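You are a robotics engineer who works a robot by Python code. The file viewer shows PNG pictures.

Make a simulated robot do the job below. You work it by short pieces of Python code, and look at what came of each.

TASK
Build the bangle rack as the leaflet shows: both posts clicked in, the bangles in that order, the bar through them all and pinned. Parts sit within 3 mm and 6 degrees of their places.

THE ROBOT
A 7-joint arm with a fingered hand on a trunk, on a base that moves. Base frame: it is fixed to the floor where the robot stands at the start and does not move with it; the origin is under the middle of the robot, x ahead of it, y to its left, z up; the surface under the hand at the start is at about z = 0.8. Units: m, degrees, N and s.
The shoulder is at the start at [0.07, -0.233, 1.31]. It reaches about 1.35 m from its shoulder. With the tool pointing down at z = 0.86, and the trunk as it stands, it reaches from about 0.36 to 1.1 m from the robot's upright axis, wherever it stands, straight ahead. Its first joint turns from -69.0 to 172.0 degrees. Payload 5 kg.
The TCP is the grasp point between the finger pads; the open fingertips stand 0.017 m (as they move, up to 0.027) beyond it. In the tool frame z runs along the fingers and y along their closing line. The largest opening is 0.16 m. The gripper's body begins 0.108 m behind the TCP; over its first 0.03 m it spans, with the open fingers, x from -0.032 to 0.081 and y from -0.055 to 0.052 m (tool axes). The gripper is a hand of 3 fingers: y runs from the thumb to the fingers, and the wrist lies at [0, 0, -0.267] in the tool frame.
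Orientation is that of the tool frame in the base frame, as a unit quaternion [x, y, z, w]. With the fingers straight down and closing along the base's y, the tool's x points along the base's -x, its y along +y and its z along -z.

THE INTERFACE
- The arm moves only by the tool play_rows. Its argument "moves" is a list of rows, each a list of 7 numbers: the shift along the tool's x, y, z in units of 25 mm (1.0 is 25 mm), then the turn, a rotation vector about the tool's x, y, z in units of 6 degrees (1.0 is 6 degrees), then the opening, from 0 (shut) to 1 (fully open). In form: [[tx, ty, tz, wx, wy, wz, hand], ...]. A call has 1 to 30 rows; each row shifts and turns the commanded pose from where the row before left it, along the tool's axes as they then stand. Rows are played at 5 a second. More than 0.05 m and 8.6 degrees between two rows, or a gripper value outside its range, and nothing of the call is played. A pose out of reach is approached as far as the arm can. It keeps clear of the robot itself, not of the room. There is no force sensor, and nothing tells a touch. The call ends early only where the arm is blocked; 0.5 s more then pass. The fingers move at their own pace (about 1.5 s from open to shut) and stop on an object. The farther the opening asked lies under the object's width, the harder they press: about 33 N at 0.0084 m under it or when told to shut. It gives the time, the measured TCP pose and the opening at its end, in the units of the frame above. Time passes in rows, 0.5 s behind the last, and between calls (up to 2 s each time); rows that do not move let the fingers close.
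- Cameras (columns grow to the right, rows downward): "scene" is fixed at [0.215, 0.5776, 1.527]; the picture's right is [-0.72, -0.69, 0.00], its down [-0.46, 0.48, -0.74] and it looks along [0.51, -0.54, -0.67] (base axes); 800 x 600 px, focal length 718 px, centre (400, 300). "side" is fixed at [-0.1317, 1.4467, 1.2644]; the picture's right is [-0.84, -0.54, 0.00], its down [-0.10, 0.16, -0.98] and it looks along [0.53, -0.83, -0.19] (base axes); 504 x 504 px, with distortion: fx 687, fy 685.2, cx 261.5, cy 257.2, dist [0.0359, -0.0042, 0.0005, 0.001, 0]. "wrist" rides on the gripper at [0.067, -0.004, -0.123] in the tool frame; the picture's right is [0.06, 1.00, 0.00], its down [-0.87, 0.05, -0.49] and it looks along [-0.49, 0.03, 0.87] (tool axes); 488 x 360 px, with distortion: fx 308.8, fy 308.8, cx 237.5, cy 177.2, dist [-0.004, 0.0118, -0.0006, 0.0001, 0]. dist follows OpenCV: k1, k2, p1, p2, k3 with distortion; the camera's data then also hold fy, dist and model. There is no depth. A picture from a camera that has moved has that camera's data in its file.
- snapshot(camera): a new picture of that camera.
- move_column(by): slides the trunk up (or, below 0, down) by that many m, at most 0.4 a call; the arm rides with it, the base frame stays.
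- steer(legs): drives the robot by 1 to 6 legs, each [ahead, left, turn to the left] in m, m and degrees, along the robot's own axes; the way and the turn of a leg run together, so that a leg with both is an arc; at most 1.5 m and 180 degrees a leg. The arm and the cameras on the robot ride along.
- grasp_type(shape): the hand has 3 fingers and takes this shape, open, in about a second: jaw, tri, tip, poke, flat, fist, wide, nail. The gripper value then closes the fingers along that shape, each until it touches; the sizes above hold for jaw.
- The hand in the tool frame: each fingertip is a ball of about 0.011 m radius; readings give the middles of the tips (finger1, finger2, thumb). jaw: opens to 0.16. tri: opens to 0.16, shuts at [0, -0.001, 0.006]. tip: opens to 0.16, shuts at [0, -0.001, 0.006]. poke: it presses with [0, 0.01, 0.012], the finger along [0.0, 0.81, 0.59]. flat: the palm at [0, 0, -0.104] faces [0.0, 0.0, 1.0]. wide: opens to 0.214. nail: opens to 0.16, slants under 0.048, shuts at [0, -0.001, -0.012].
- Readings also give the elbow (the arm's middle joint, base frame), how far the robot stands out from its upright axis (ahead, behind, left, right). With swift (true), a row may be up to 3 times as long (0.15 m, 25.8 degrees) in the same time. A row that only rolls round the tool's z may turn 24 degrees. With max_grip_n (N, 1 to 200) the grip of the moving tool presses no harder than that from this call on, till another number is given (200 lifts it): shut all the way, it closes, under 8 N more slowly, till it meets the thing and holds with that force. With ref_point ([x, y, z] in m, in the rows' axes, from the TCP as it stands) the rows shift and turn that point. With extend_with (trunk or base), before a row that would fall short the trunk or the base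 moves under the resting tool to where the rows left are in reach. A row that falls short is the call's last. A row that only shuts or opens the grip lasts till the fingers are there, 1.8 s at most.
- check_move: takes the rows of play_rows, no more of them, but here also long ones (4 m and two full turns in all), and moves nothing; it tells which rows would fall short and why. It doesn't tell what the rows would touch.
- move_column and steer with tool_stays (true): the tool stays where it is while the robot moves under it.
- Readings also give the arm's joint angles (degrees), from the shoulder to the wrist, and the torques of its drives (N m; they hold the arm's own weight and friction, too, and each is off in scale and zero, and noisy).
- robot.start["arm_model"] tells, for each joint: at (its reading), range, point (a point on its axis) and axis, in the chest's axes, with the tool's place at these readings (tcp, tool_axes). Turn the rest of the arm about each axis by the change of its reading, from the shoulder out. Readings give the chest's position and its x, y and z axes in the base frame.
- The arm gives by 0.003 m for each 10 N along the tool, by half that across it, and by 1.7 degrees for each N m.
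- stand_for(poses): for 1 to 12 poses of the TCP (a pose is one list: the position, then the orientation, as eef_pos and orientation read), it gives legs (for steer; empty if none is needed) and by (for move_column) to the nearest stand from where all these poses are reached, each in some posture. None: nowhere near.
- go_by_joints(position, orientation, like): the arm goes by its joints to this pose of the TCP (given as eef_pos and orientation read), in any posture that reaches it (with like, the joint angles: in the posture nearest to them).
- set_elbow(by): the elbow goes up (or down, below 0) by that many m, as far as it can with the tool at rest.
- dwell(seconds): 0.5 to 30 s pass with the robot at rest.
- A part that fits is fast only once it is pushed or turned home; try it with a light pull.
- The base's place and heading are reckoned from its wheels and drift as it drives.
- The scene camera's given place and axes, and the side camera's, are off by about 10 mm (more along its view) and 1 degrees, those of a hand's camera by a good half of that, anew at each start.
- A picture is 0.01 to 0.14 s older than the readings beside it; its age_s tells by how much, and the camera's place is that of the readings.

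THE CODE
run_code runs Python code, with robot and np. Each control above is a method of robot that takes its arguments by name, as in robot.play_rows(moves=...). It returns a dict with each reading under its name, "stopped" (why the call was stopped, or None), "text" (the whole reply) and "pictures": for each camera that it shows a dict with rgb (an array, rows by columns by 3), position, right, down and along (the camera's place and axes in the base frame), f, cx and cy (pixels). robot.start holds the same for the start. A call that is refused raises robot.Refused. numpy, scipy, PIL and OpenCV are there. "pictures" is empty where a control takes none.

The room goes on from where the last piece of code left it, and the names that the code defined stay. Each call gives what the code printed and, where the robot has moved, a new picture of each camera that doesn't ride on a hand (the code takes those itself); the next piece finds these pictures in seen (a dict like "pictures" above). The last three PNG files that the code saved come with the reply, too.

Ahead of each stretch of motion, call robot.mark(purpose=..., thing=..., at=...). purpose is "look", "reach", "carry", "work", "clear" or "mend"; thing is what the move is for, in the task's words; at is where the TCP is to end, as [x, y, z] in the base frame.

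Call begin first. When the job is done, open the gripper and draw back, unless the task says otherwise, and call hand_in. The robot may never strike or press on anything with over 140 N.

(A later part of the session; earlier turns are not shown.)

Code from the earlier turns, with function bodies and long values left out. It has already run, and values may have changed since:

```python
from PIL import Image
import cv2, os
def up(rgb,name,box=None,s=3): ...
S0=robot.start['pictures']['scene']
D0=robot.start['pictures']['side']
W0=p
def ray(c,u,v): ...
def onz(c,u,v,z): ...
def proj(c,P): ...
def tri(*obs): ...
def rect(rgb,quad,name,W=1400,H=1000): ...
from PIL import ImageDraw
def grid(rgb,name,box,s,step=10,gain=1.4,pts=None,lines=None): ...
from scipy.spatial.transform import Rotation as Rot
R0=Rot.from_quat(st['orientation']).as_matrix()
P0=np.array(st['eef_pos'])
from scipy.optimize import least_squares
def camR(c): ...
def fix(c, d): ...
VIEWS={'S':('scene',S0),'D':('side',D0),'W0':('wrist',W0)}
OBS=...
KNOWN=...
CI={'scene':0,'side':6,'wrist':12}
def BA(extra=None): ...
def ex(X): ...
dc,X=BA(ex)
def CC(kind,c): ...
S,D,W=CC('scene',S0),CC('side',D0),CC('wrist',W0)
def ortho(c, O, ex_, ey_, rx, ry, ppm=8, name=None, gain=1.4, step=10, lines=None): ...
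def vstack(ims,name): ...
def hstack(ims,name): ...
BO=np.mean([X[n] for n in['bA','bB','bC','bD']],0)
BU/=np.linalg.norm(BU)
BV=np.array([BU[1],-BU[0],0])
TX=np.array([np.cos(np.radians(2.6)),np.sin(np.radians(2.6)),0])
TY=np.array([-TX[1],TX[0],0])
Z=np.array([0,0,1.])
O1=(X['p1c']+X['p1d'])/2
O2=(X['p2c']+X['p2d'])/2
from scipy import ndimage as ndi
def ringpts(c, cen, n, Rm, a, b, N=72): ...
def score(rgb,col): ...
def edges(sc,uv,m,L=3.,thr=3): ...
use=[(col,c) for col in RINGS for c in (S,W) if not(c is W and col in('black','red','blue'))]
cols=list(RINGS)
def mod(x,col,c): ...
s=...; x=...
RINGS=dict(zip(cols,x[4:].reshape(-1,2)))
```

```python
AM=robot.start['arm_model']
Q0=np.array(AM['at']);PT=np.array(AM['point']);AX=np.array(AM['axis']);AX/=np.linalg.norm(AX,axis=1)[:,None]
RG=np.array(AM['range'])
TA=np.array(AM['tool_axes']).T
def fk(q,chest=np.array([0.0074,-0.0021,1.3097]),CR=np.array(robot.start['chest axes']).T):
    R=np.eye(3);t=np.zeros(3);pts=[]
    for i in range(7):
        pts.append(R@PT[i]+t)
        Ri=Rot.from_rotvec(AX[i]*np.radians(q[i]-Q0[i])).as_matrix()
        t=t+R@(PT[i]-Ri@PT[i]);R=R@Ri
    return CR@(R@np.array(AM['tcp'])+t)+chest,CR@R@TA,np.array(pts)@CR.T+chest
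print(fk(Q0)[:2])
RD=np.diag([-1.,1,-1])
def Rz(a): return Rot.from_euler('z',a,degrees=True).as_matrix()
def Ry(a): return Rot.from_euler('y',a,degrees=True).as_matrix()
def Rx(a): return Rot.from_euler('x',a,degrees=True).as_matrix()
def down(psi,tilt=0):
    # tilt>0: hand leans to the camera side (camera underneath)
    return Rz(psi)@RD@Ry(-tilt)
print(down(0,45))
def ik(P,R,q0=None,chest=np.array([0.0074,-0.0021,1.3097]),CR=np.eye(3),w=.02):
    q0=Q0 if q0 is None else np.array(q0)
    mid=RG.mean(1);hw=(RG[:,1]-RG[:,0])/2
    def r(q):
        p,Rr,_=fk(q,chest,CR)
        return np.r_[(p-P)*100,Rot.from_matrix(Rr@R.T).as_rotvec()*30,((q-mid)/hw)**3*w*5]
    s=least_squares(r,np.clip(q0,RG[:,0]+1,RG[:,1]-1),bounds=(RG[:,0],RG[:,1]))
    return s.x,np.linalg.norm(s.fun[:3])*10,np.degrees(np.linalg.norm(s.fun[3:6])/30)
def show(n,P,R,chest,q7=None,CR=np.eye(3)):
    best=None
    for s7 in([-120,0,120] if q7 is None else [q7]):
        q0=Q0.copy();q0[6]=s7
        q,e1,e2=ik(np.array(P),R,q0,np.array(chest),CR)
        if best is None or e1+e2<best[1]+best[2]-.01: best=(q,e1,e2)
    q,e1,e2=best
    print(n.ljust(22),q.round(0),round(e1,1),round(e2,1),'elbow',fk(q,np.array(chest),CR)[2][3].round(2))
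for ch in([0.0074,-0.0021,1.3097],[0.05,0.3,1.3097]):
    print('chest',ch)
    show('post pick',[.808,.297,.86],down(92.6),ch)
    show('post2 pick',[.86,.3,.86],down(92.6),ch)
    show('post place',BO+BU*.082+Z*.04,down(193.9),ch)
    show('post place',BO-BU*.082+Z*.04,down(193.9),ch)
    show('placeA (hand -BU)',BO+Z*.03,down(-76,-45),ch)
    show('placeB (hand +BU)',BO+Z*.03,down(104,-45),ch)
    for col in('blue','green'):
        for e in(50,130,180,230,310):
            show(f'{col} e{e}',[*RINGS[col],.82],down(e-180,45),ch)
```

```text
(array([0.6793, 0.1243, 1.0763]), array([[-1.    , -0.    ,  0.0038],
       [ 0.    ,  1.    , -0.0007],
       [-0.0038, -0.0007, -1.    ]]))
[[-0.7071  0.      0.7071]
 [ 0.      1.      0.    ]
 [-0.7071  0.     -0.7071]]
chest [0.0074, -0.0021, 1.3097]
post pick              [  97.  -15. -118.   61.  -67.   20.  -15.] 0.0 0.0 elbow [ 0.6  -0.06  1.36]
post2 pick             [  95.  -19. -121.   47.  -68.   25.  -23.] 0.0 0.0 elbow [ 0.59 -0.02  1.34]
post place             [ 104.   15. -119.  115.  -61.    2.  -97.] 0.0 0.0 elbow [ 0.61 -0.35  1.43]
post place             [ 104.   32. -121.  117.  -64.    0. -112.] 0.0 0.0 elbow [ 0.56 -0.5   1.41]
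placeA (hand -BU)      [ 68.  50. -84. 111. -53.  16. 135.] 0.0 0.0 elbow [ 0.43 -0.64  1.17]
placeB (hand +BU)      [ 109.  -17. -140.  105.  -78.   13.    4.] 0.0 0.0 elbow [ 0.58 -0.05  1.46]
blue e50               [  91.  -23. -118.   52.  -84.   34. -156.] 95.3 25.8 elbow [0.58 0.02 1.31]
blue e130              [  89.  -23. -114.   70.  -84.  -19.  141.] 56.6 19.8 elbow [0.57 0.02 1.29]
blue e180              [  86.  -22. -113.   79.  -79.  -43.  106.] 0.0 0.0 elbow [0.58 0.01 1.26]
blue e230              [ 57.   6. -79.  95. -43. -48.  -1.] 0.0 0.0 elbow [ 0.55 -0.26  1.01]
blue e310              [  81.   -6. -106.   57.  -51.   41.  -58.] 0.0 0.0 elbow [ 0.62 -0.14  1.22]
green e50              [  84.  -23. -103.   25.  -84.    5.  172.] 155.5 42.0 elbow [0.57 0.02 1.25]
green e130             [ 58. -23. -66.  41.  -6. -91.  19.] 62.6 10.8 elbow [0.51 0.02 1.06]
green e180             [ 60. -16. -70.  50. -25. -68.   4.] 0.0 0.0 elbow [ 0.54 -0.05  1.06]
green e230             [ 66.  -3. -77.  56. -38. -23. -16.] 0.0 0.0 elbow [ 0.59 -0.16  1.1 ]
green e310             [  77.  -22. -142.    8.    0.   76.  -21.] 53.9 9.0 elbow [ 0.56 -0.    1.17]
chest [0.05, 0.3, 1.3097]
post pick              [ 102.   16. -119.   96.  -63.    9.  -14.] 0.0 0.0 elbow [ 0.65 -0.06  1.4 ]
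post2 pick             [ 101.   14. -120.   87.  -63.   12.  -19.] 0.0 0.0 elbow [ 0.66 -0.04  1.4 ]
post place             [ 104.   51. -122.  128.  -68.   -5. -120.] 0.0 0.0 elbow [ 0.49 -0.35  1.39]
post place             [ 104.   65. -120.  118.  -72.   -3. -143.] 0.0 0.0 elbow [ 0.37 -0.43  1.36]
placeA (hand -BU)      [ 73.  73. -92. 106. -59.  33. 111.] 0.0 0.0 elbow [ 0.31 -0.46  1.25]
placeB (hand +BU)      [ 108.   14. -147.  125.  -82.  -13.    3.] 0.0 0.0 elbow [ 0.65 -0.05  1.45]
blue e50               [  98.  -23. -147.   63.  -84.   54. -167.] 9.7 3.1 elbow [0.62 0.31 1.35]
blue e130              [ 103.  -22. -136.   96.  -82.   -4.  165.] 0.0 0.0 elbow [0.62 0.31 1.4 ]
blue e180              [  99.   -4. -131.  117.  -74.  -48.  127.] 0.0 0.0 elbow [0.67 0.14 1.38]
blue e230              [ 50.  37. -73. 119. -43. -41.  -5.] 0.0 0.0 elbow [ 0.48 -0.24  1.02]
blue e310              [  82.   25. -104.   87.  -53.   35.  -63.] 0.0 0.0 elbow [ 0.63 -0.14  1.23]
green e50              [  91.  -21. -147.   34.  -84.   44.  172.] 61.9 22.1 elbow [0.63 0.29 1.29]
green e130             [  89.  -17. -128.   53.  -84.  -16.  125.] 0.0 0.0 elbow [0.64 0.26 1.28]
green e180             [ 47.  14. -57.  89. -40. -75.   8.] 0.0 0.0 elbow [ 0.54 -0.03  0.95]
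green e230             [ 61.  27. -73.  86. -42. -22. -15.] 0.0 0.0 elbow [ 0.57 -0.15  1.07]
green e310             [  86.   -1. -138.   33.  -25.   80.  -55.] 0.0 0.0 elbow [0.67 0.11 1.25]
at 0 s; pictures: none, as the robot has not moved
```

```python
from scipy.spatial.transform import Slerp
from scipy.interpolate import CubicSpline, PchipInterpolator
CMD={'P':P0.copy(),'R':R0.copy(),'g':1.0}
LAST=robot.start
def pose(r=None):
    r=r or LAST
    return np.array(r['eef_pos']),Rot.from_quat(r['orientation']).as_matrix()
def torows(path):
    P,R=CMD['P'].copy(),CMD['R'].copy();rows=[]
    for p,r,g in path:
        t=R.T@(p-P)/.025;w=np.degrees(Rot.from_matrix(R.T@r).as_rotvec())/6
        rows.append([*map(float,t),*map(float,w),float(np.clip(g,0,1))]);P,R=p,r
    return rows
def plan(wps,v=.04,w=7.5,ease=True,nmin=2,blend=.35):
    # wps: list of (P,R,g); polyline with rounded corners, eased
    K=[(CMD['P'],CMD['R'],CMD['g'])]+[(np.array(p,float),r,g) for p,r,g in wps]
    L=[]
    for a,b,wp in zip(K[:-1],K[1:],wps):
        L.append(max(np.linalg.norm(b[0]-a[0])/v,np.degrees(Rot.from_matrix(a[1].T@b[1]).magnitude())/w,1e-3))
    s=np.r_[0,np.cumsum(L)]
    n=max(nmin,int(np.ceil(s[-1]+(2 if ease else 0))))
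    wt=np.ones(n)
    if ease and n>=4: wt[0]=wt[-1]=.35;wt[1]=wt[-2]=.7
    ss=np.cumsum(wt)/wt.sum()*s[-1]
    sl=Slerp(s,Rot.from_matrix([k[1] for k in K]));PP=np.array([k[0] for k in K]);G=[k[2] for k in K]
    out=[]
    for t in ss:
        t=min(t,s[-1]);h=min(blend*2,t,s[-1]-t);tt=np.linspace(t-h,t+h,9)
        p=np.array([np.interp(tt,s,PP[:,i]).mean() for i in range(3)])
        out.append((p,sl(t).as_matrix(),float(np.interp(t,s,G))))
    return out
def report(r):
    p,R=pose(r)
    print('t',r['time'],'stopped',r['stopped'],'pos',p,'err mm',((p-CMD['P'])*1e3).round(1),'rot err',np.degrees(Rot.from_matrix(R@CMD['R'].T).as_rotvec()).round(2),'w',r['gripper_width'])
    print('  q',r['joint angles'],'tq',r['joint torques'],'tips',r['fingertips'],'elbow',r['elbow'],'chest',r['chest position'])
def play(path,**kw):
    global LAST
    for i in range(0,len(path),30):
        ch=path[i:i+30]
        r=robot.play_rows(moves=torows(ch),**kw);LAST=r
        CMD['P'],CMD['R'],CMD['g']=ch[-1][0].copy(),ch[-1][1].copy(),ch[-1][2]
        report(r)
        if r['stopped']: print(r['text']);break
    return r
def check(path):
    r=robot.check_move(moves=torows(path[:30]));print(len(path),r['text'][:600])
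SHOT={}
def shot(name,cams=('wrist','scene','side')):
    d={c:robot.snapshot(camera=c)['pictures'][c] for c in cams}
    d['r']=LAST;SHOT[name]=d;return d
P1=np.mean([X[n] for n in['p1a','p1b','p1c','p1d']],0);P2=np.mean([X[n] for n in['p2a','p2b','p2c','p2d']],0)
print(P1,P2)
tgt=np.r_[P1[:2],.915]
path=plan([(tgt+[-.02,-.03,.04],down(80),.3),(tgt,down(92.6),.2)])
check(path)
robot.mark(purpose='reach',thing='first post',at=[float(P1[0]),float(P1[1]),.846])
r=play(path)
d=shot('A1');up(d['wrist']['rgb'],'a.png',s=3)
```

```text
[0.8083 0.2972 0.8689] [0.8599 0.3001 0.8688]
15 every row is in reach
fingertips at the last pose, as now bent (base frame): [[0.719, 0.278, 0.91], [0.718, 0.308, 0.91], [0.9, 0.301, 0.912]]
t 4.1 stopped None pos [0.8095 0.2975 0.9162] err mm [1.2 0.3 1.2] rot err [ 0.08  0.08 -0.01] w 0.0323
  q [105.4, -15.0, -122.2, 65.7, -61.8, 27.7, -9.0] tq [60.32, 10.1, 15.76, -10.54, -0.42, -0.06, -0.08] tips [[0.0149, 0.0267, 0.0056], [-0.0139, 0.0275, 0.0056], [-0.0004, -0.0279, 0.0049]] elbow [0.5902, -0.0561, 1.429] chest [0.0072, 0.0001, 1.3065]
at 4 s; pictures: scene, side, a.png
```

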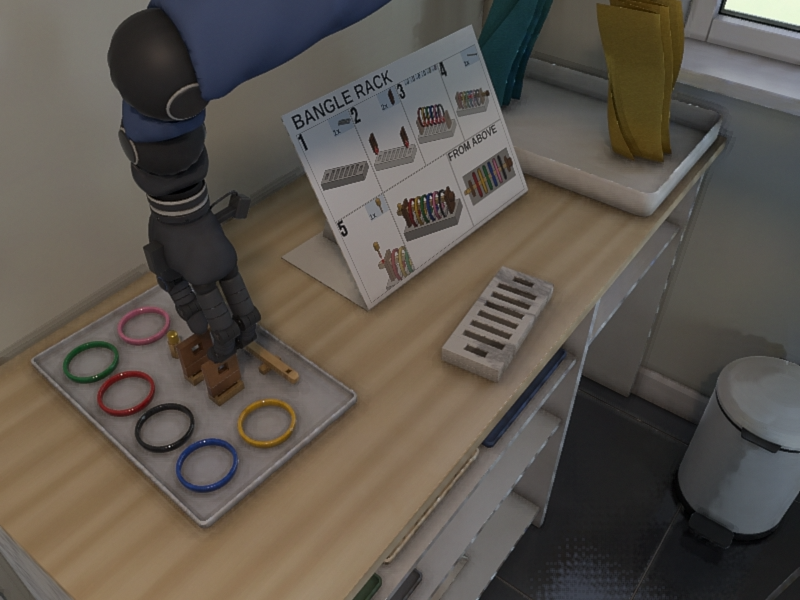

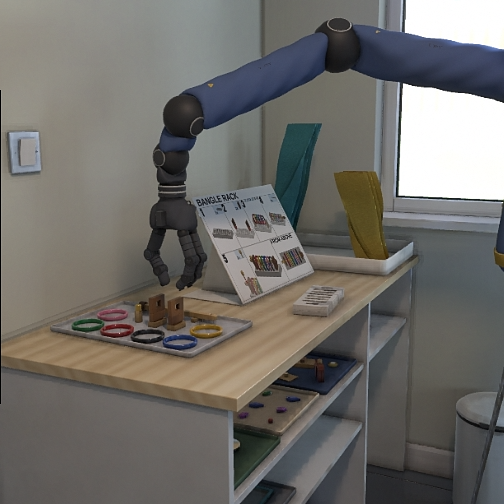

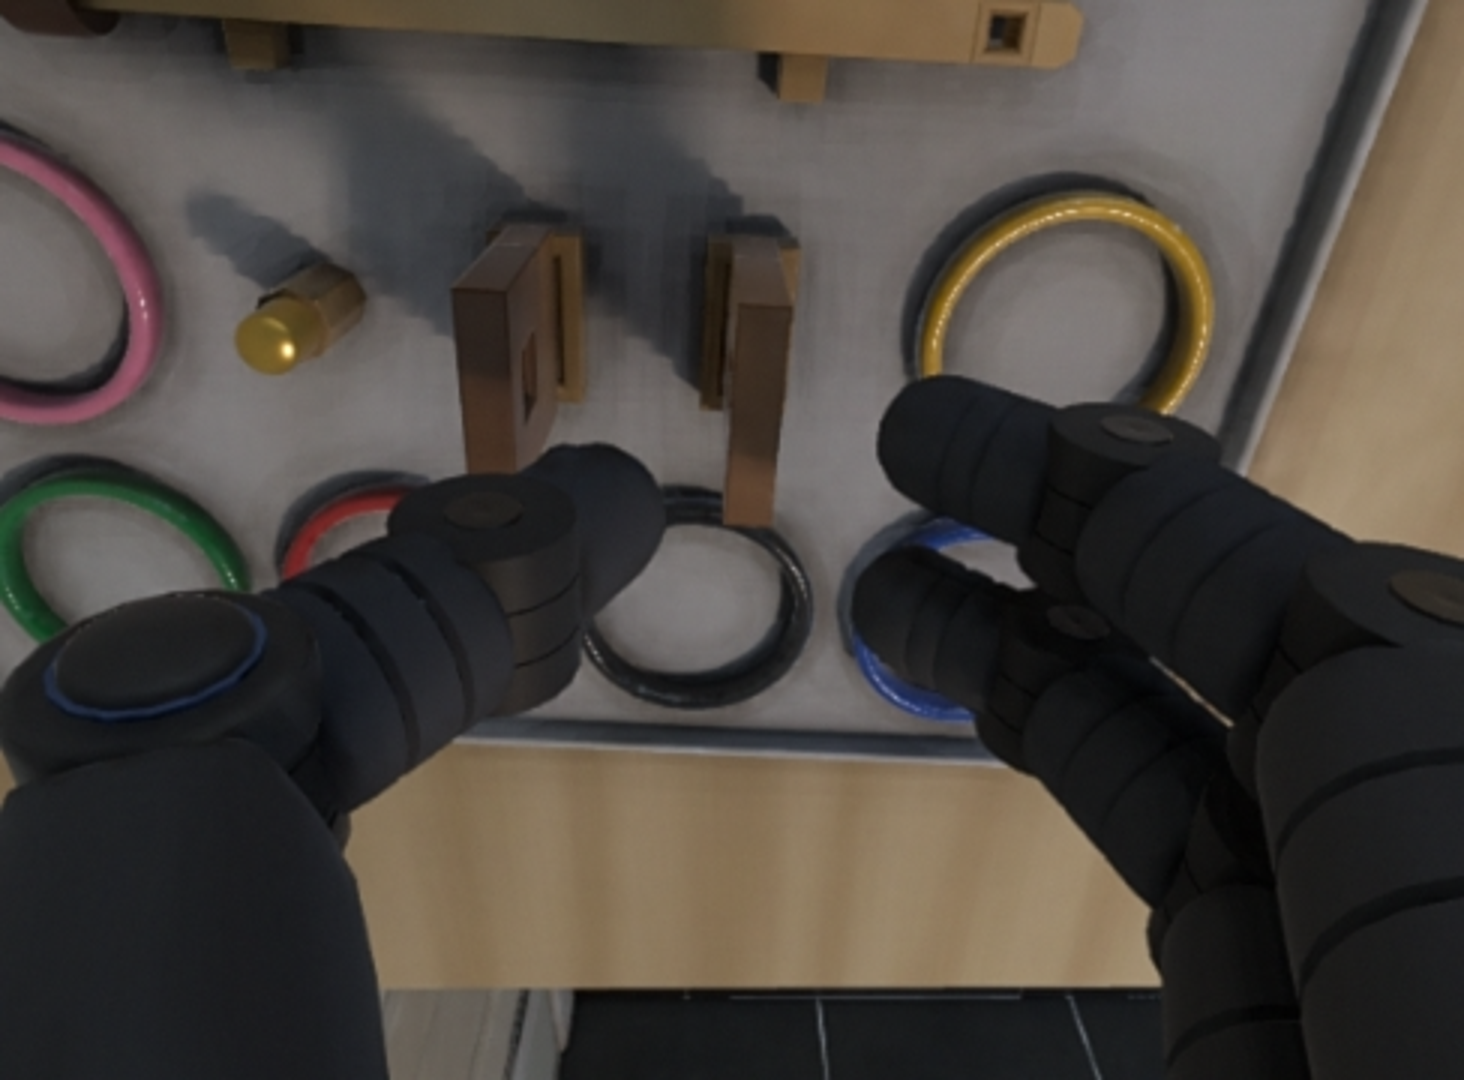

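```python
d=SHOT['A1'];W1=CC('wrist',d['wrist'])
rect(d['scene']['rgb'],[(281,116),(471,24),(528,190),(368,310)],'lf.png')
def tipsw(r):
    p,R=pose(r);return np.array([p+R@np.array(t) for t in r['fingertips']])
def circ(c,P,rad):
    v=P-c['position'];v/=np.linalg.norm(v);a=np.cross(v,[1,.2,.1]);a/=np.linalg.norm(a);b=np.cross(v,a)
    t=np.linspace(0,2*np.pi,40);return proj(c,P+rad*(np.cos(t)[:,None]*a+np.sin(t)[:,None]*b))
names=['p1a','p1b','p1c','p1d','p2a','p2b','p2c','p2d','pintop','barhole']
grid(W1['rgb'],'a.png',(60,0,380,240),5,gain=1.8,pts=proj(W1,np.array([X[n] for n in names])),lines=[circ(W1,t,.011) for t in tipsw(d['r'])])
S1=CC('scene',d['scene']);D1=CC('side',d['side'])
grid(D1['rgb'],'b.png',(130,190,220,335),8,gain=1.8,lines=[circ(D1,t,.011) for t in tipsw(d['r'])])
```

```text
at 4 s; pictures: lf.png, a.png, b.png
```

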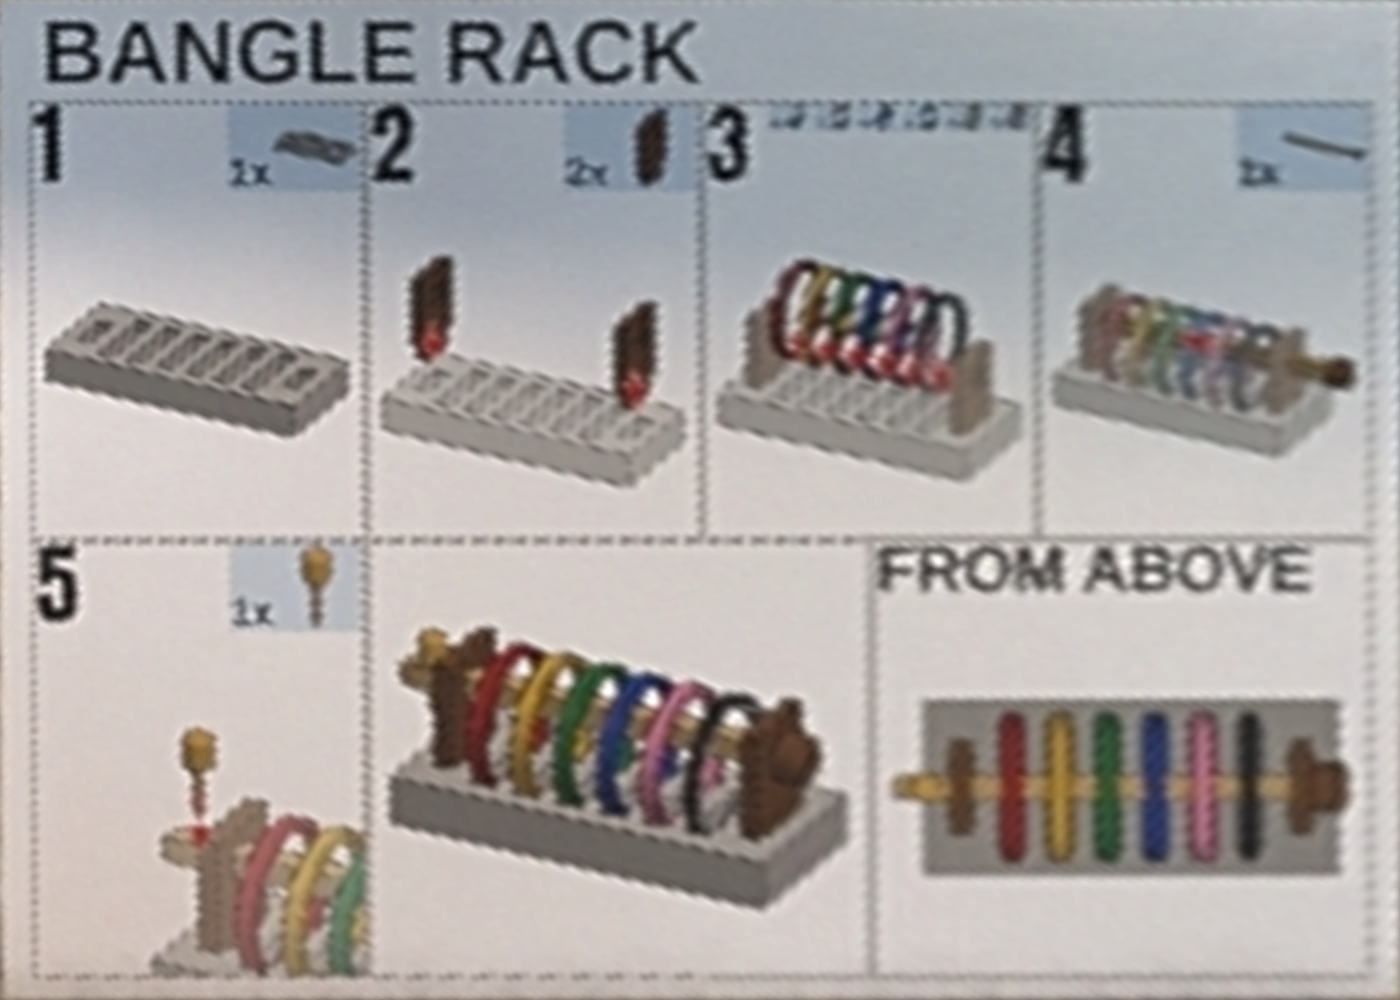

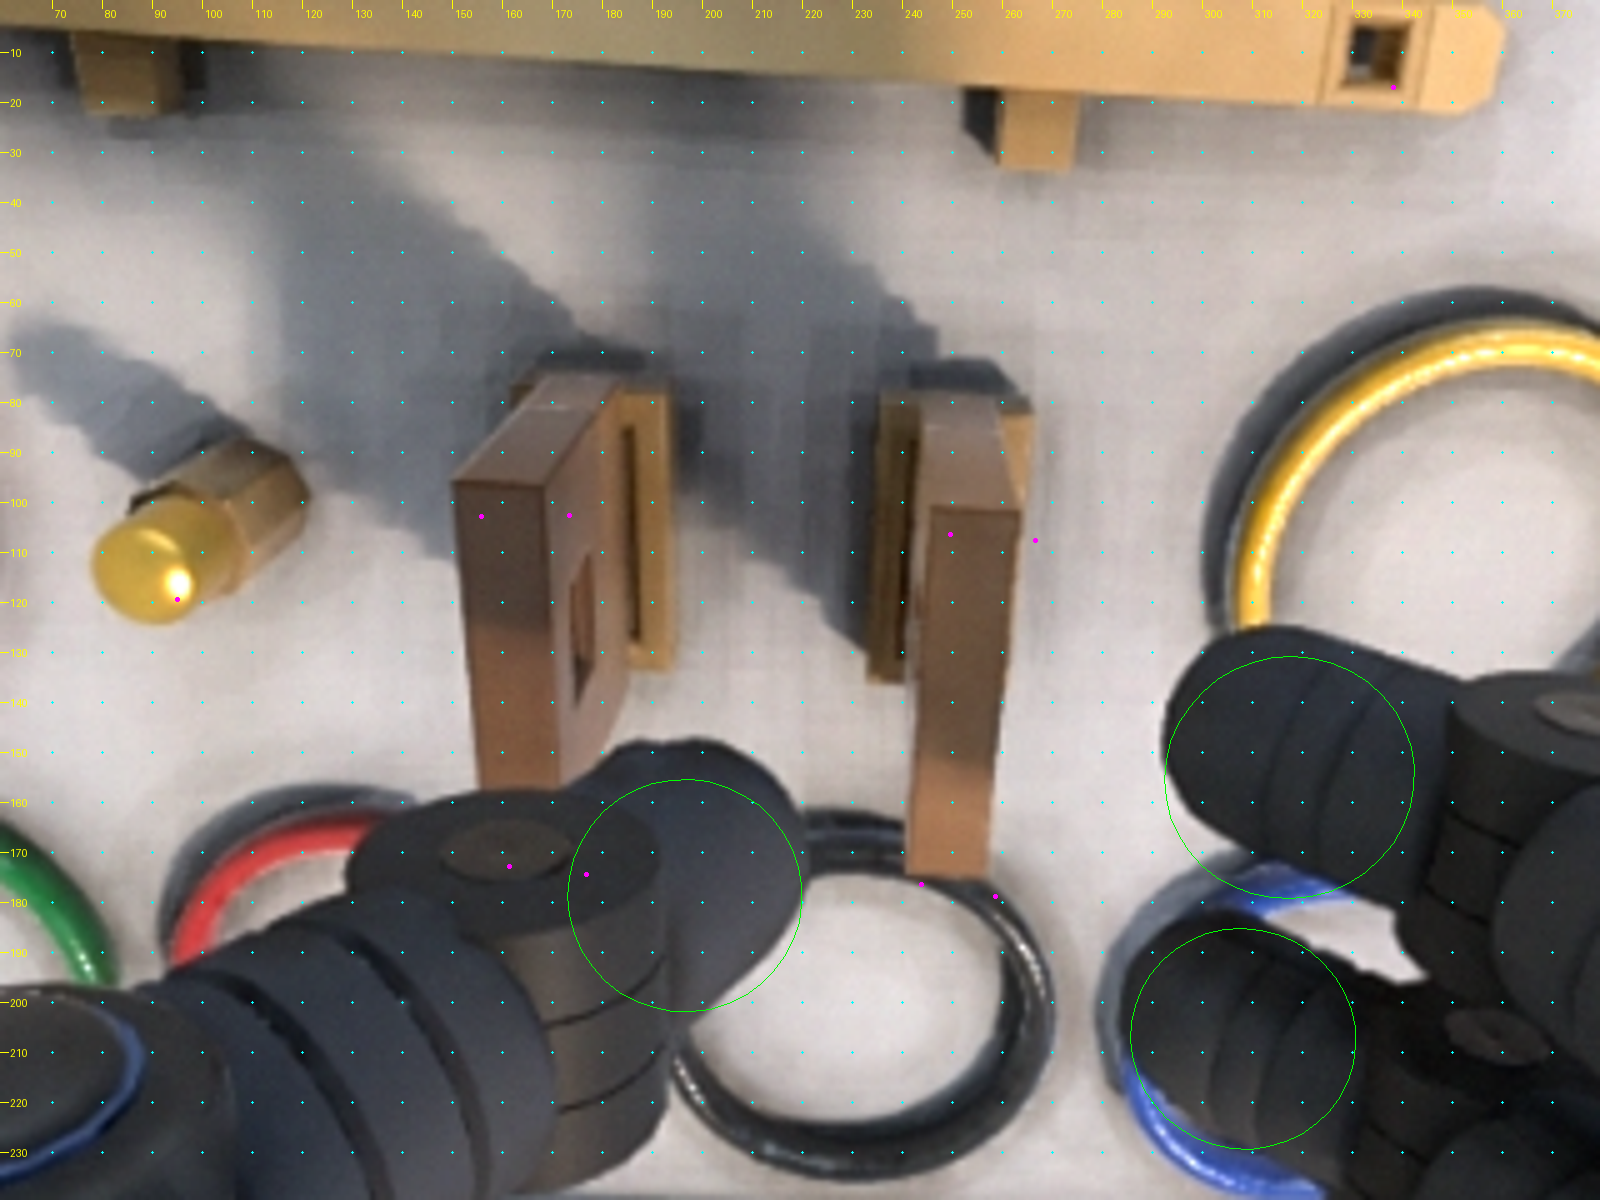

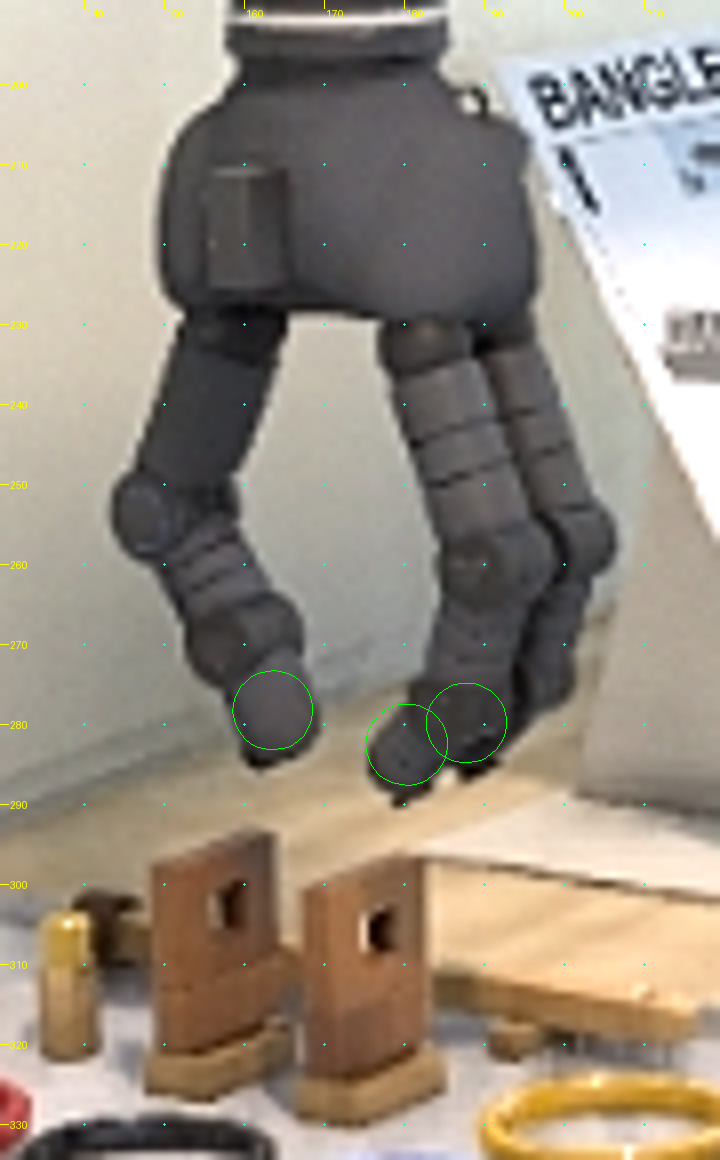

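```python
VIEWS['W1']=('wrist',SHOT['A1']['wrist'])
for n,uv in {'p1a':(240.7,174.5),'p1b':(245.8,100.8),'p1c':(263.5,101.7),'p1d':(256.8,175.3),'p2b':(149.8,95.5),'p2c':(168.2,96.3),'pintop':(88.8,114.5),'barhole':(334.2,10.7)}.items(): OBS[n]['W1']=uv
t1=tipsw(SHOT['A1']['r'])
KNOWN=KNOWN[:3]+[(t1[0],{'W1':(314.5,147.5)}),(t1[1],{'W1':(304.5,202),'D':(180.5,283.2)}),(t1[2],{'W1':(198.5,170),'D':(164,279.5)})]
def BA(extra=None,verbose=True):
    names=list(OBS);wv=[k for k in VIEWS if VIEWS[k][0]=='wrist'];nw=len(wv)
    X0=[X[n] if n in X else tri(*[(CC(*VIEWS[k]),*uv) for k,uv in OBS[n].items()])[0] for n in names]
    x0=np.r_[dc,np.zeros(6*nw),np.ravel(X0)]
    sp=np.r_[[.008,.008,.015],[.015]*3,[.008,.008,.015],[.015]*3,[.005,.005,.008],[.01]*3,([.0005]*3+[.0015]*3)*nw]
    def cams(x):
        C={}
        for k,(t,c) in VIEWS.items():
            C[k]=fix(c,x[CI[t]:CI[t]+6])
            if t=='wrist': i=18+6*wv.index(k);C[k+'h']=C[k];C[k]=fix(C[k],x[i:i+6])
        return C
    byv={k:[(i,OBS[n][k]) for i,n in enumerate(names) if k in OBS[n]] for k in VIEWS}
    def res(x,verbose=False):
        C=cams(x);m=18+6*nw
        r=[x[:m]/sp];XX=x[m:].reshape(-1,3)
        for k,L in byv.items():
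            if not L: continue
            e=proj(C[k],XX[[i for i,_ in L]])-np.array([uv for _,uv in L]);r.append(e.ravel()/.5)
            if verbose:
                for (i,_),ee in zip(L,e):
                    if np.linalg.norm(ee)>1: print(names[i],k,ee.round(1))
        for P,o in KNOWN:
            for k,uv in o.items():
                wr=VIEWS[k][0]=='wrist'
                e=proj(C[k+'h'] if wr else C[k],P)[0]-uv; r.append(e/(2.5 if wr else 1.))
                if verbose and np.linalg.norm(e)>1: print('tip',k,e.round(1))
        if extra: r.append(extra(dict(zip(names,XX))))
        return np.concatenate(r)
    s=least_squares(res,x0,loss='soft_l1',f_scale=2.,x_scale=1e-3)
    res(s.x,verbose)
    print('view corr',dict(zip(wv,(s.x[18:18+6*nw].reshape(-1,6)*1e3).round(1).tolist())))
    return s.x[:18],dict(zip(names,s.x[18+6*nw:].reshape(-1,3))),cams(s.x)
dc,X,CAM=BA(ex)
print(dc.reshape(3,6))
for n in X: print(n,X[n])
```

```text
p1a S [-0.1  1.1]
lffoot D [-0.9 -0.5]
tip W0 [ 1.4 -7.3]
tip W0 [-1.3 -4.2]
tip W0 [-1.8 -3.5]
tip W1 [2.  3.3]
tip W1 [3.  1.4]
tip W1 [-2.8  4.7]
view corr {'W0': [-0.2, 0.1, -0.1, -0.5, -0.5, 0.4], 'W1': [0.1, 0.1, 0.3, 0.0, 0.3, -0.1]}
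[[-0.006   0.0039  0.0021 -0.0039 -0.0042  0.0008]
 [ 0.0022  0.0091  0.0055 -0.0009  0.0092  0.0112]
 [-0.0062 -0.004  -0.0002 -0.005  -0.0076  0.0035]]
bA [0.6481 0.0555 0.8239]
bB [0.5675 0.0354 0.8239]
bC [ 0.6143 -0.1574  0.8238]
bD [ 0.6961 -0.1394  0.8239]
bA0 [0.6474 0.0546 0.7992]
bB0 [0.5665 0.0349 0.8   ]
sNa [0.6254 0.0372 0.8238]
sNb [0.6281 0.0262 0.8238]
sFa [ 0.6647 -0.1226  0.8238]
sFb [ 0.6669 -0.133   0.8239]
sFd [ 0.634  -0.1299  0.8238]
p1a [0.8137 0.3189 0.871 ]
p1b [0.8157 0.2734 0.8709]
p1c [0.8061 0.273  0.8708]
p1d [0.8038 0.3189 0.871 ]
p2a [0.8653 0.3209 0.8709]
p2b [0.8678 0.2761 0.8707]
p2c [0.8579 0.2754 0.8708]
p2d [0.8557 0.3211 0.8708]
barhole [0.7662 0.2262 0.824 ]
pintop [0.9155 0.3011 0.8424]
lfBL [0.79   0.056  0.8022]
lfTL [0.9376 0.0625 1.0641]
lfTR [ 0.9553 -0.3556  1.0648]
lfBR [ 0.8064 -0.3595  0.8059]
lffoot [0.9808 0.0648 0.801 ]
at 4 s; pictures: none, as the robot has not moved
```

```python
def ntips(r):
    p,R=pose(r);t=np.array(r['fingertips']);t[:,0]=[.015,-.015,0];t[:,2]=[.006,.006,.005];return p+t@R.T
t0=ntips(robot.start);t1=ntips(SHOT['A1']['r'])
KNOWN=[(t0[0],{'S':(334.5,254.5),'D':(248.6,210.5),'W0':(452,154)}),(t0[1],{'S':(315,242),'D':(236.8,209.6),'W0':(429,208)}),(t0[2],{'S':(440.5,177.5),'D':(284.5,201.2),'W0':(59,161.5)}),
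(t1[0],{'W1':(314.5,147.5)}),(t1[1],{'W1':(304.5,202),'D':(180.5,283.2)}),(t1[2],{'W1':(198.5,170),'D':(164,279.5)})]
dc,X,CAM=BA(ex);print(dc.reshape(3,6))
P1=np.mean([X[n] for n in['p1a','p1b','p1c','p1d']],0);P2=np.mean([X[n] for n in['p2a','p2b','p2c','p2d']],0);print(P1,P2)
g1=np.r_[P1[0]-.0008,P1[1],P1[2]-.0165+.005-.0005]
r=play(plan([(g1+[0,0,.025],down(92.6),.14),(g1,down(92.6),.14)],v=.02))
d=shot('A2');W2=CC('wrist',d['wrist'])
grid(W2['rgb'],'a.png',(100,40,380,280),5,gain=1.8,pts=proj(W2,np.array([X[n] for n in names])),lines=[circ(W2,t,.011) for t in ntips(d['r'])])
D2=CC('side',d['side'])
grid(D2['rgb'],'b.png',(130,230,220,335),10,gain=1.8,lines=[circ(D2,t,.011) for t in ntips(d['r'])])
```

```text
p1a S [-0.1  1.1]
lffoot D [-0.9 -0.4]
tip W0 [ 0.8 -3.7]
tip W0 [-0.6 -3.7]
tip W0 [-1.3 -1.7]
tip W1 [1.8 1.7]
tip W1 [2.4 1.8]
tip W1 [-2.8  2.9]
view corr {'W0': [-0.2, 0.0, -0.1, -0.4, -0.5, 0.5], 'W1': [0.1, 0.1, 0.3, 0.1, 0.3, -0.1]}
[[-0.0057  0.0021  0.0024 -0.0056 -0.0048  0.0006]
 [ 0.0025  0.0078  0.0061 -0.0015  0.0089  0.0112]
 [-0.0064 -0.0034 -0.0002 -0.0041 -0.0065  0.0038]]
[0.8098 0.2962 0.8715] [0.8616 0.2986 0.8713]
t 5.6 stopped None pos [0.8091 0.2955 0.861 ] err mm [ 0.1 -0.7  1.5] rot err [-0.24 -0.09 -0.01] w 0.0213
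  q [99.7, -15.4, -121.4, 62.7, -63.2, 23.0, -11.4] tq [57.46, 8.33, 15.63, -8.0, -0.3, 0.07, 0.02] tips [[0.0151, 0.0215, 0.0058], [-0.0149, 0.0218, 0.0063], [-0.0004, -0.0225, 0.0051]] elbow [0.5959, -0.051, 1.3823] chest [0.007, -0.0003, 1.3093]
at 6 s; pictures: scene, side, a.png, b.png
```

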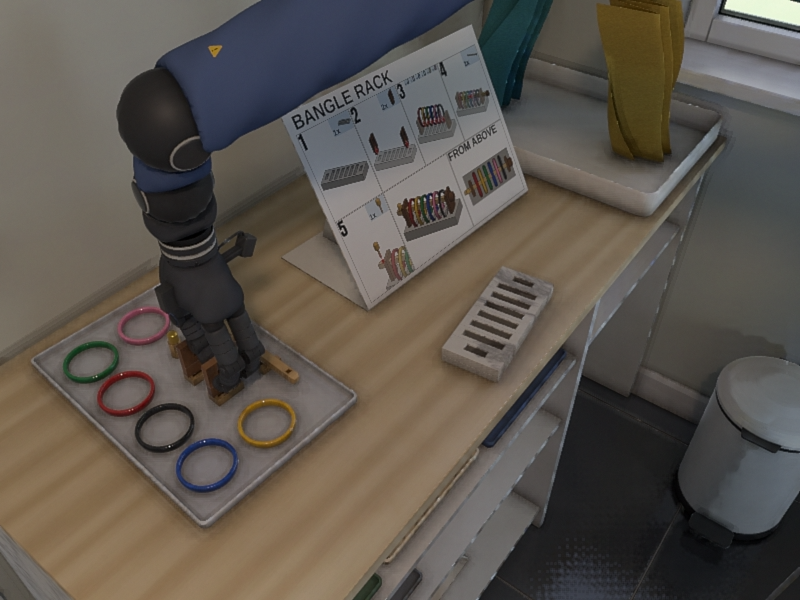

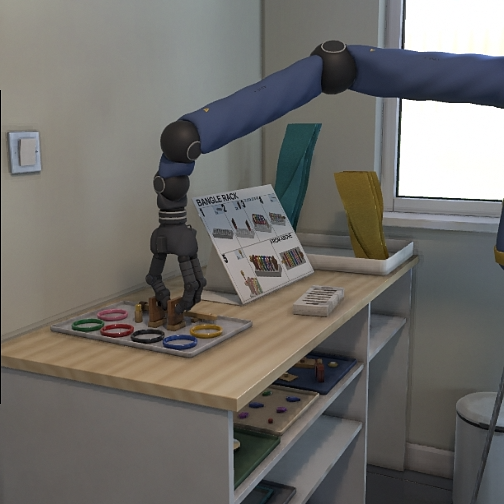

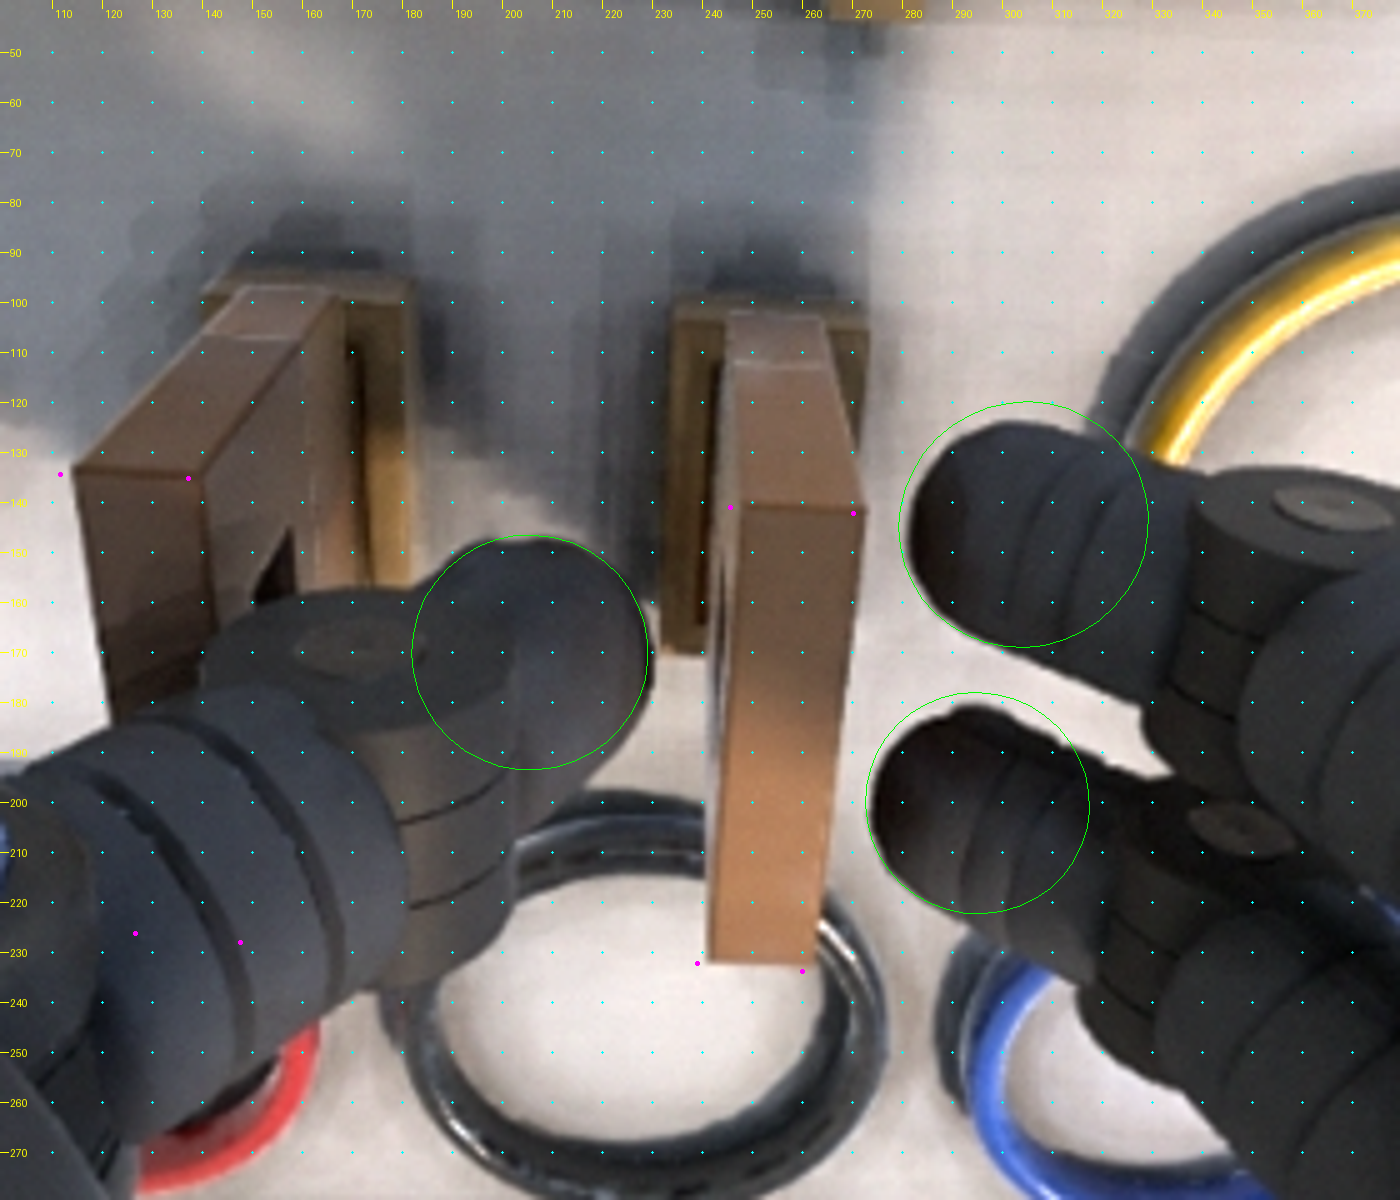

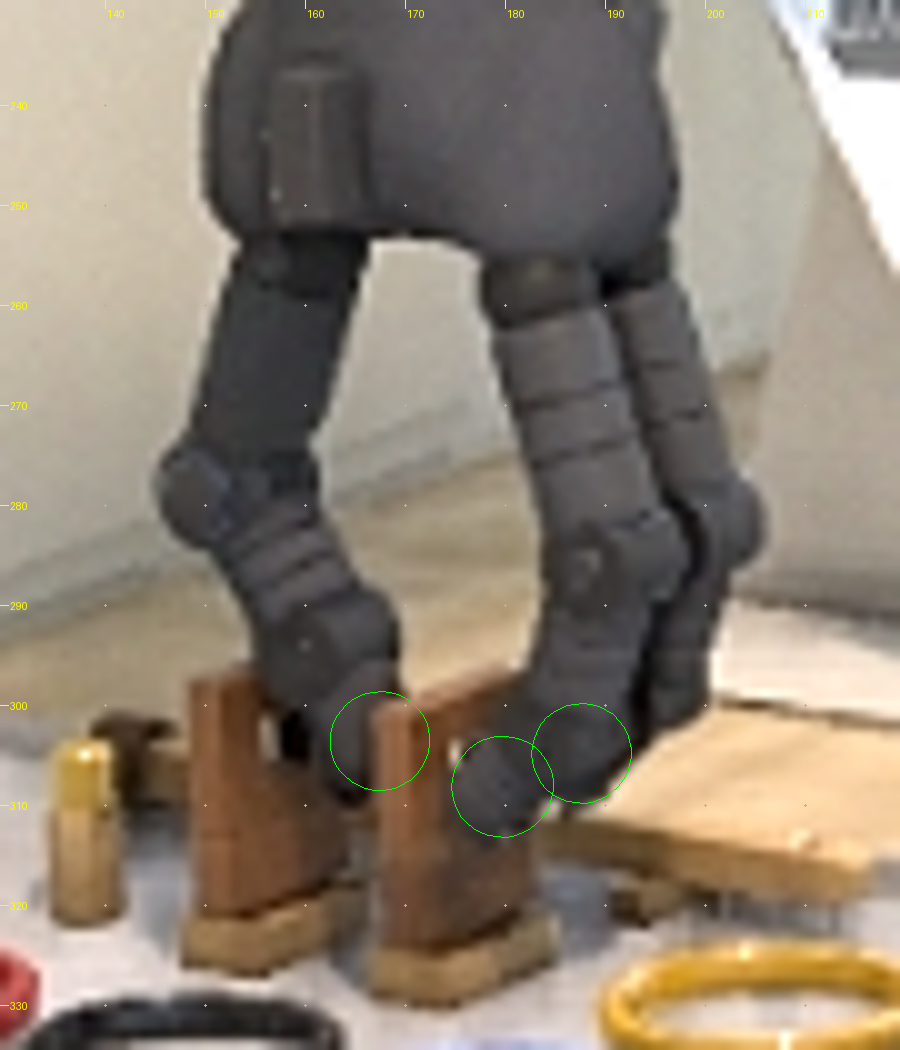

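```python
def grip(g,n=1,**kw): return play([(CMD['P'].copy(),CMD['R'].copy(),g)]*n,**kw)
r=grip(0.0,max_grip_n=30)
d=shot('A3',('wrist',))
robot.mark(purpose='carry',thing='first post',at=[.612,.028,.868])
r=play(plan([(CMD['P']+[0,0,.03],CMD['R'],0)],v=.012))
d=shot('A4')
hstack([Image.fromarray(SHOT[k]['wrist']['rgb']).crop((150,60,350,280)).resize((800,880),Image.BICUBIC).point(lambda v:min(255,v*1.8)) for k in('A3','A4')],'a.png')
D2=CC('side',d['side'])
grid(D2['rgb'],'b.png',(130,230,220,335),10,gain=1.8)
```

```text
t 7.0 stopped None pos [0.8088 0.2962 0.86  ] err mm [-0.2 -0.   0.5] rot err [-0.25  0.24 -0.01] w 0.0037
  q [99.6, -15.4, -121.5, 62.6, -63.3, 23.2, -11.5] tq [62.08, 8.47, 16.19, -10.85, -0.36, -0.52, -0.46] tips [[0.0148, 0.0134, 0.0064], [-0.0143, 0.0135, 0.0062], [0.0003, -0.0095, 0.0045]] elbow [0.5993, -0.0541, 1.3777] chest [0.0069, -0.0003, 1.3093]
t 8.3 stopped None pos [0.8099 0.297  0.8915] err mm [0.9 0.8 2. ] rot err [-0.24 -0.09 -0.17] w 0.0038
  q [101.7, -14.9, -120.1, 63.8, -64.5, 23.9, -11.4] tq [59.5, 7.28, 15.77, -9.59, -0.65, 0.53, -0.13] tips [[0.0151, 0.0118, 0.0058], [-0.0143, 0.0135, 0.0062], [0.0003, -0.0095, 0.0045]] elbow [0.5978, -0.0573, 1.4015] chest [0.007, -0.0004, 1.3093]
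at 8 s; pictures: scene, side, a.png, b.png
```

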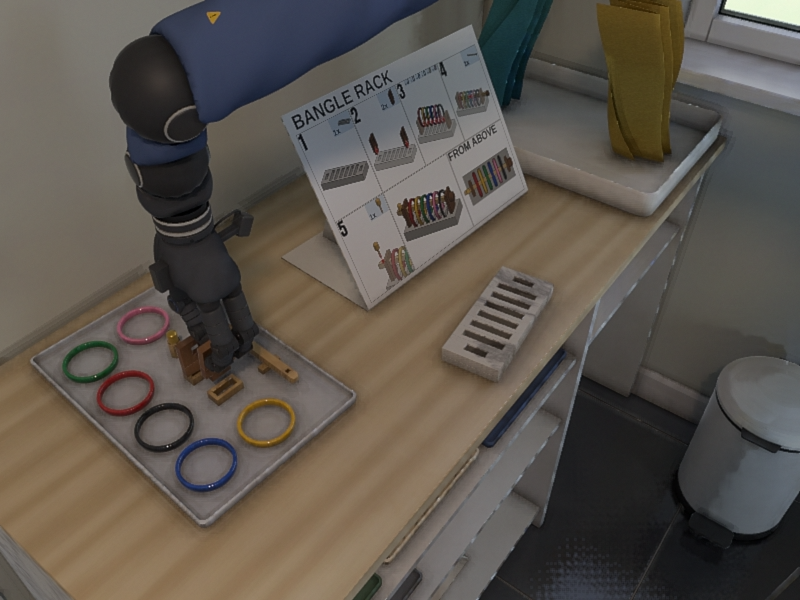

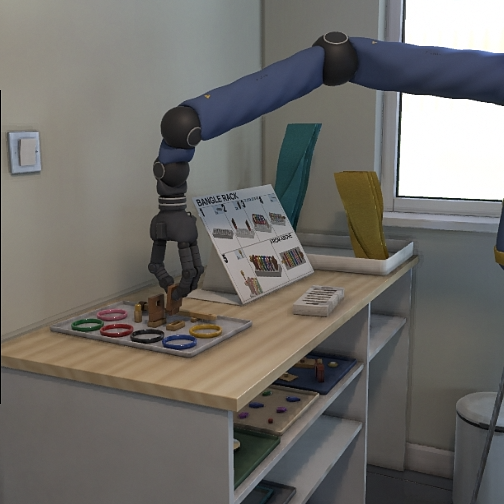

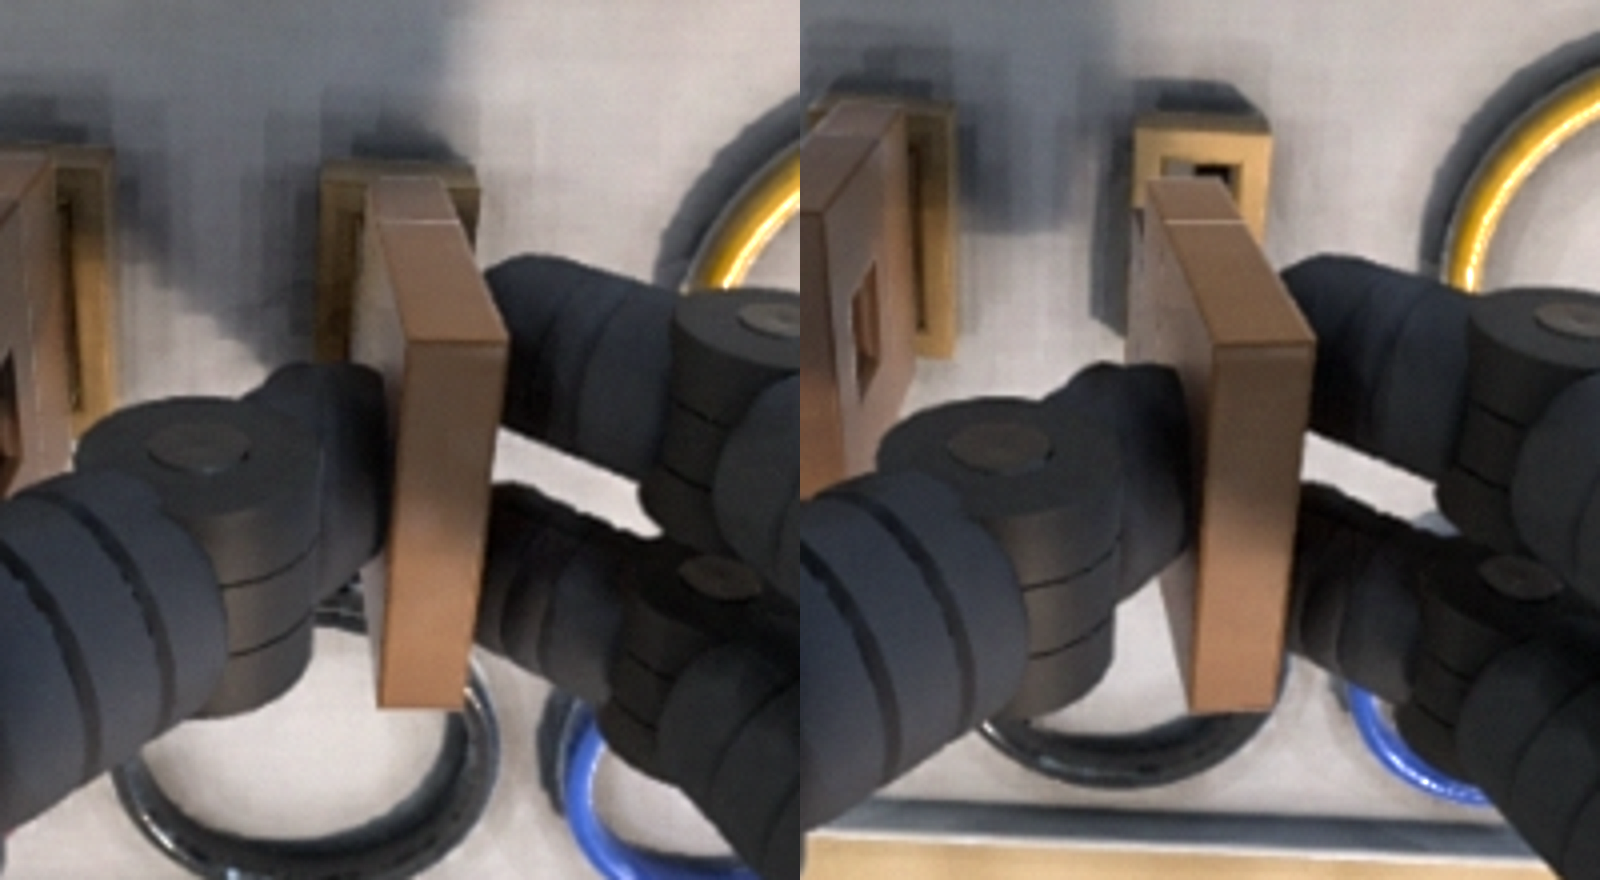

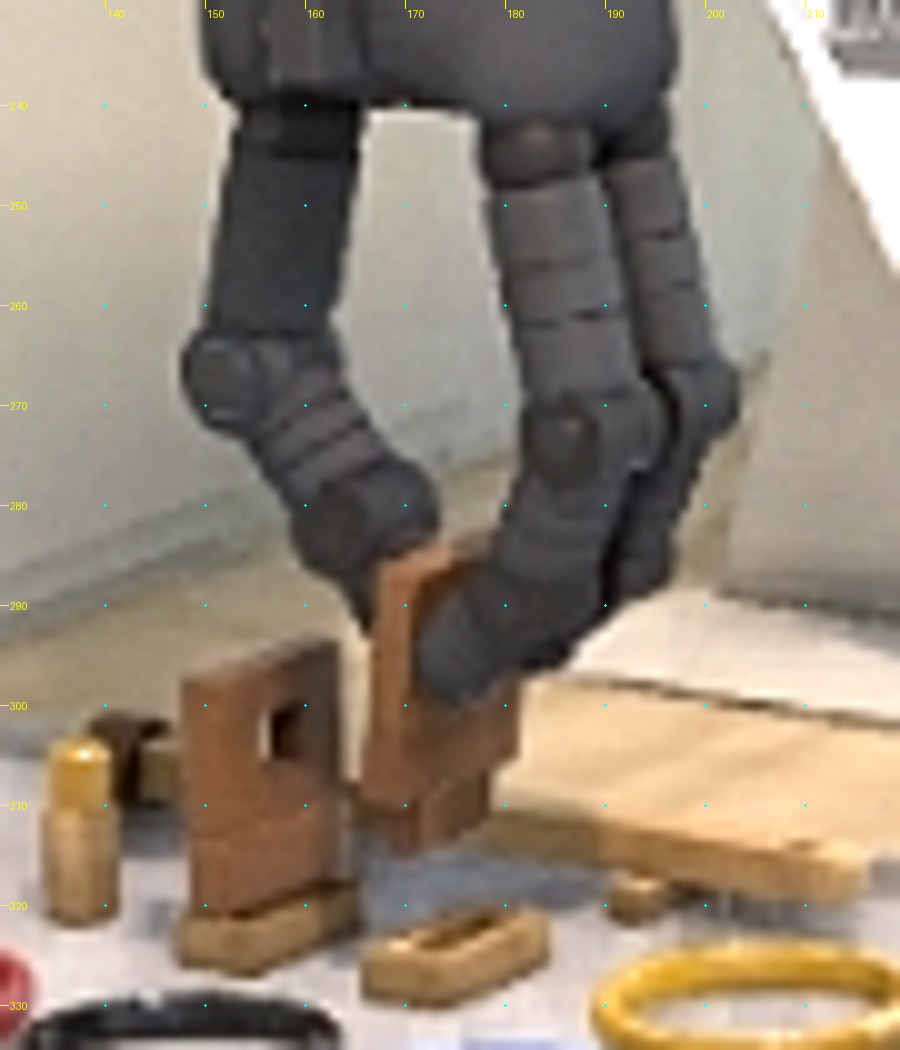

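```python
ims=[]
for k in('A2','A4'):
    grid(SHOT[k]['wrist']['rgb'],'t.png',(222,90,290,245),9,gain=1.8,step=5);ims.append(Image.open('t.png').copy())
hstack(ims,'a.png')
```

```text
at 8 s; pictures: t.png, a.png
```

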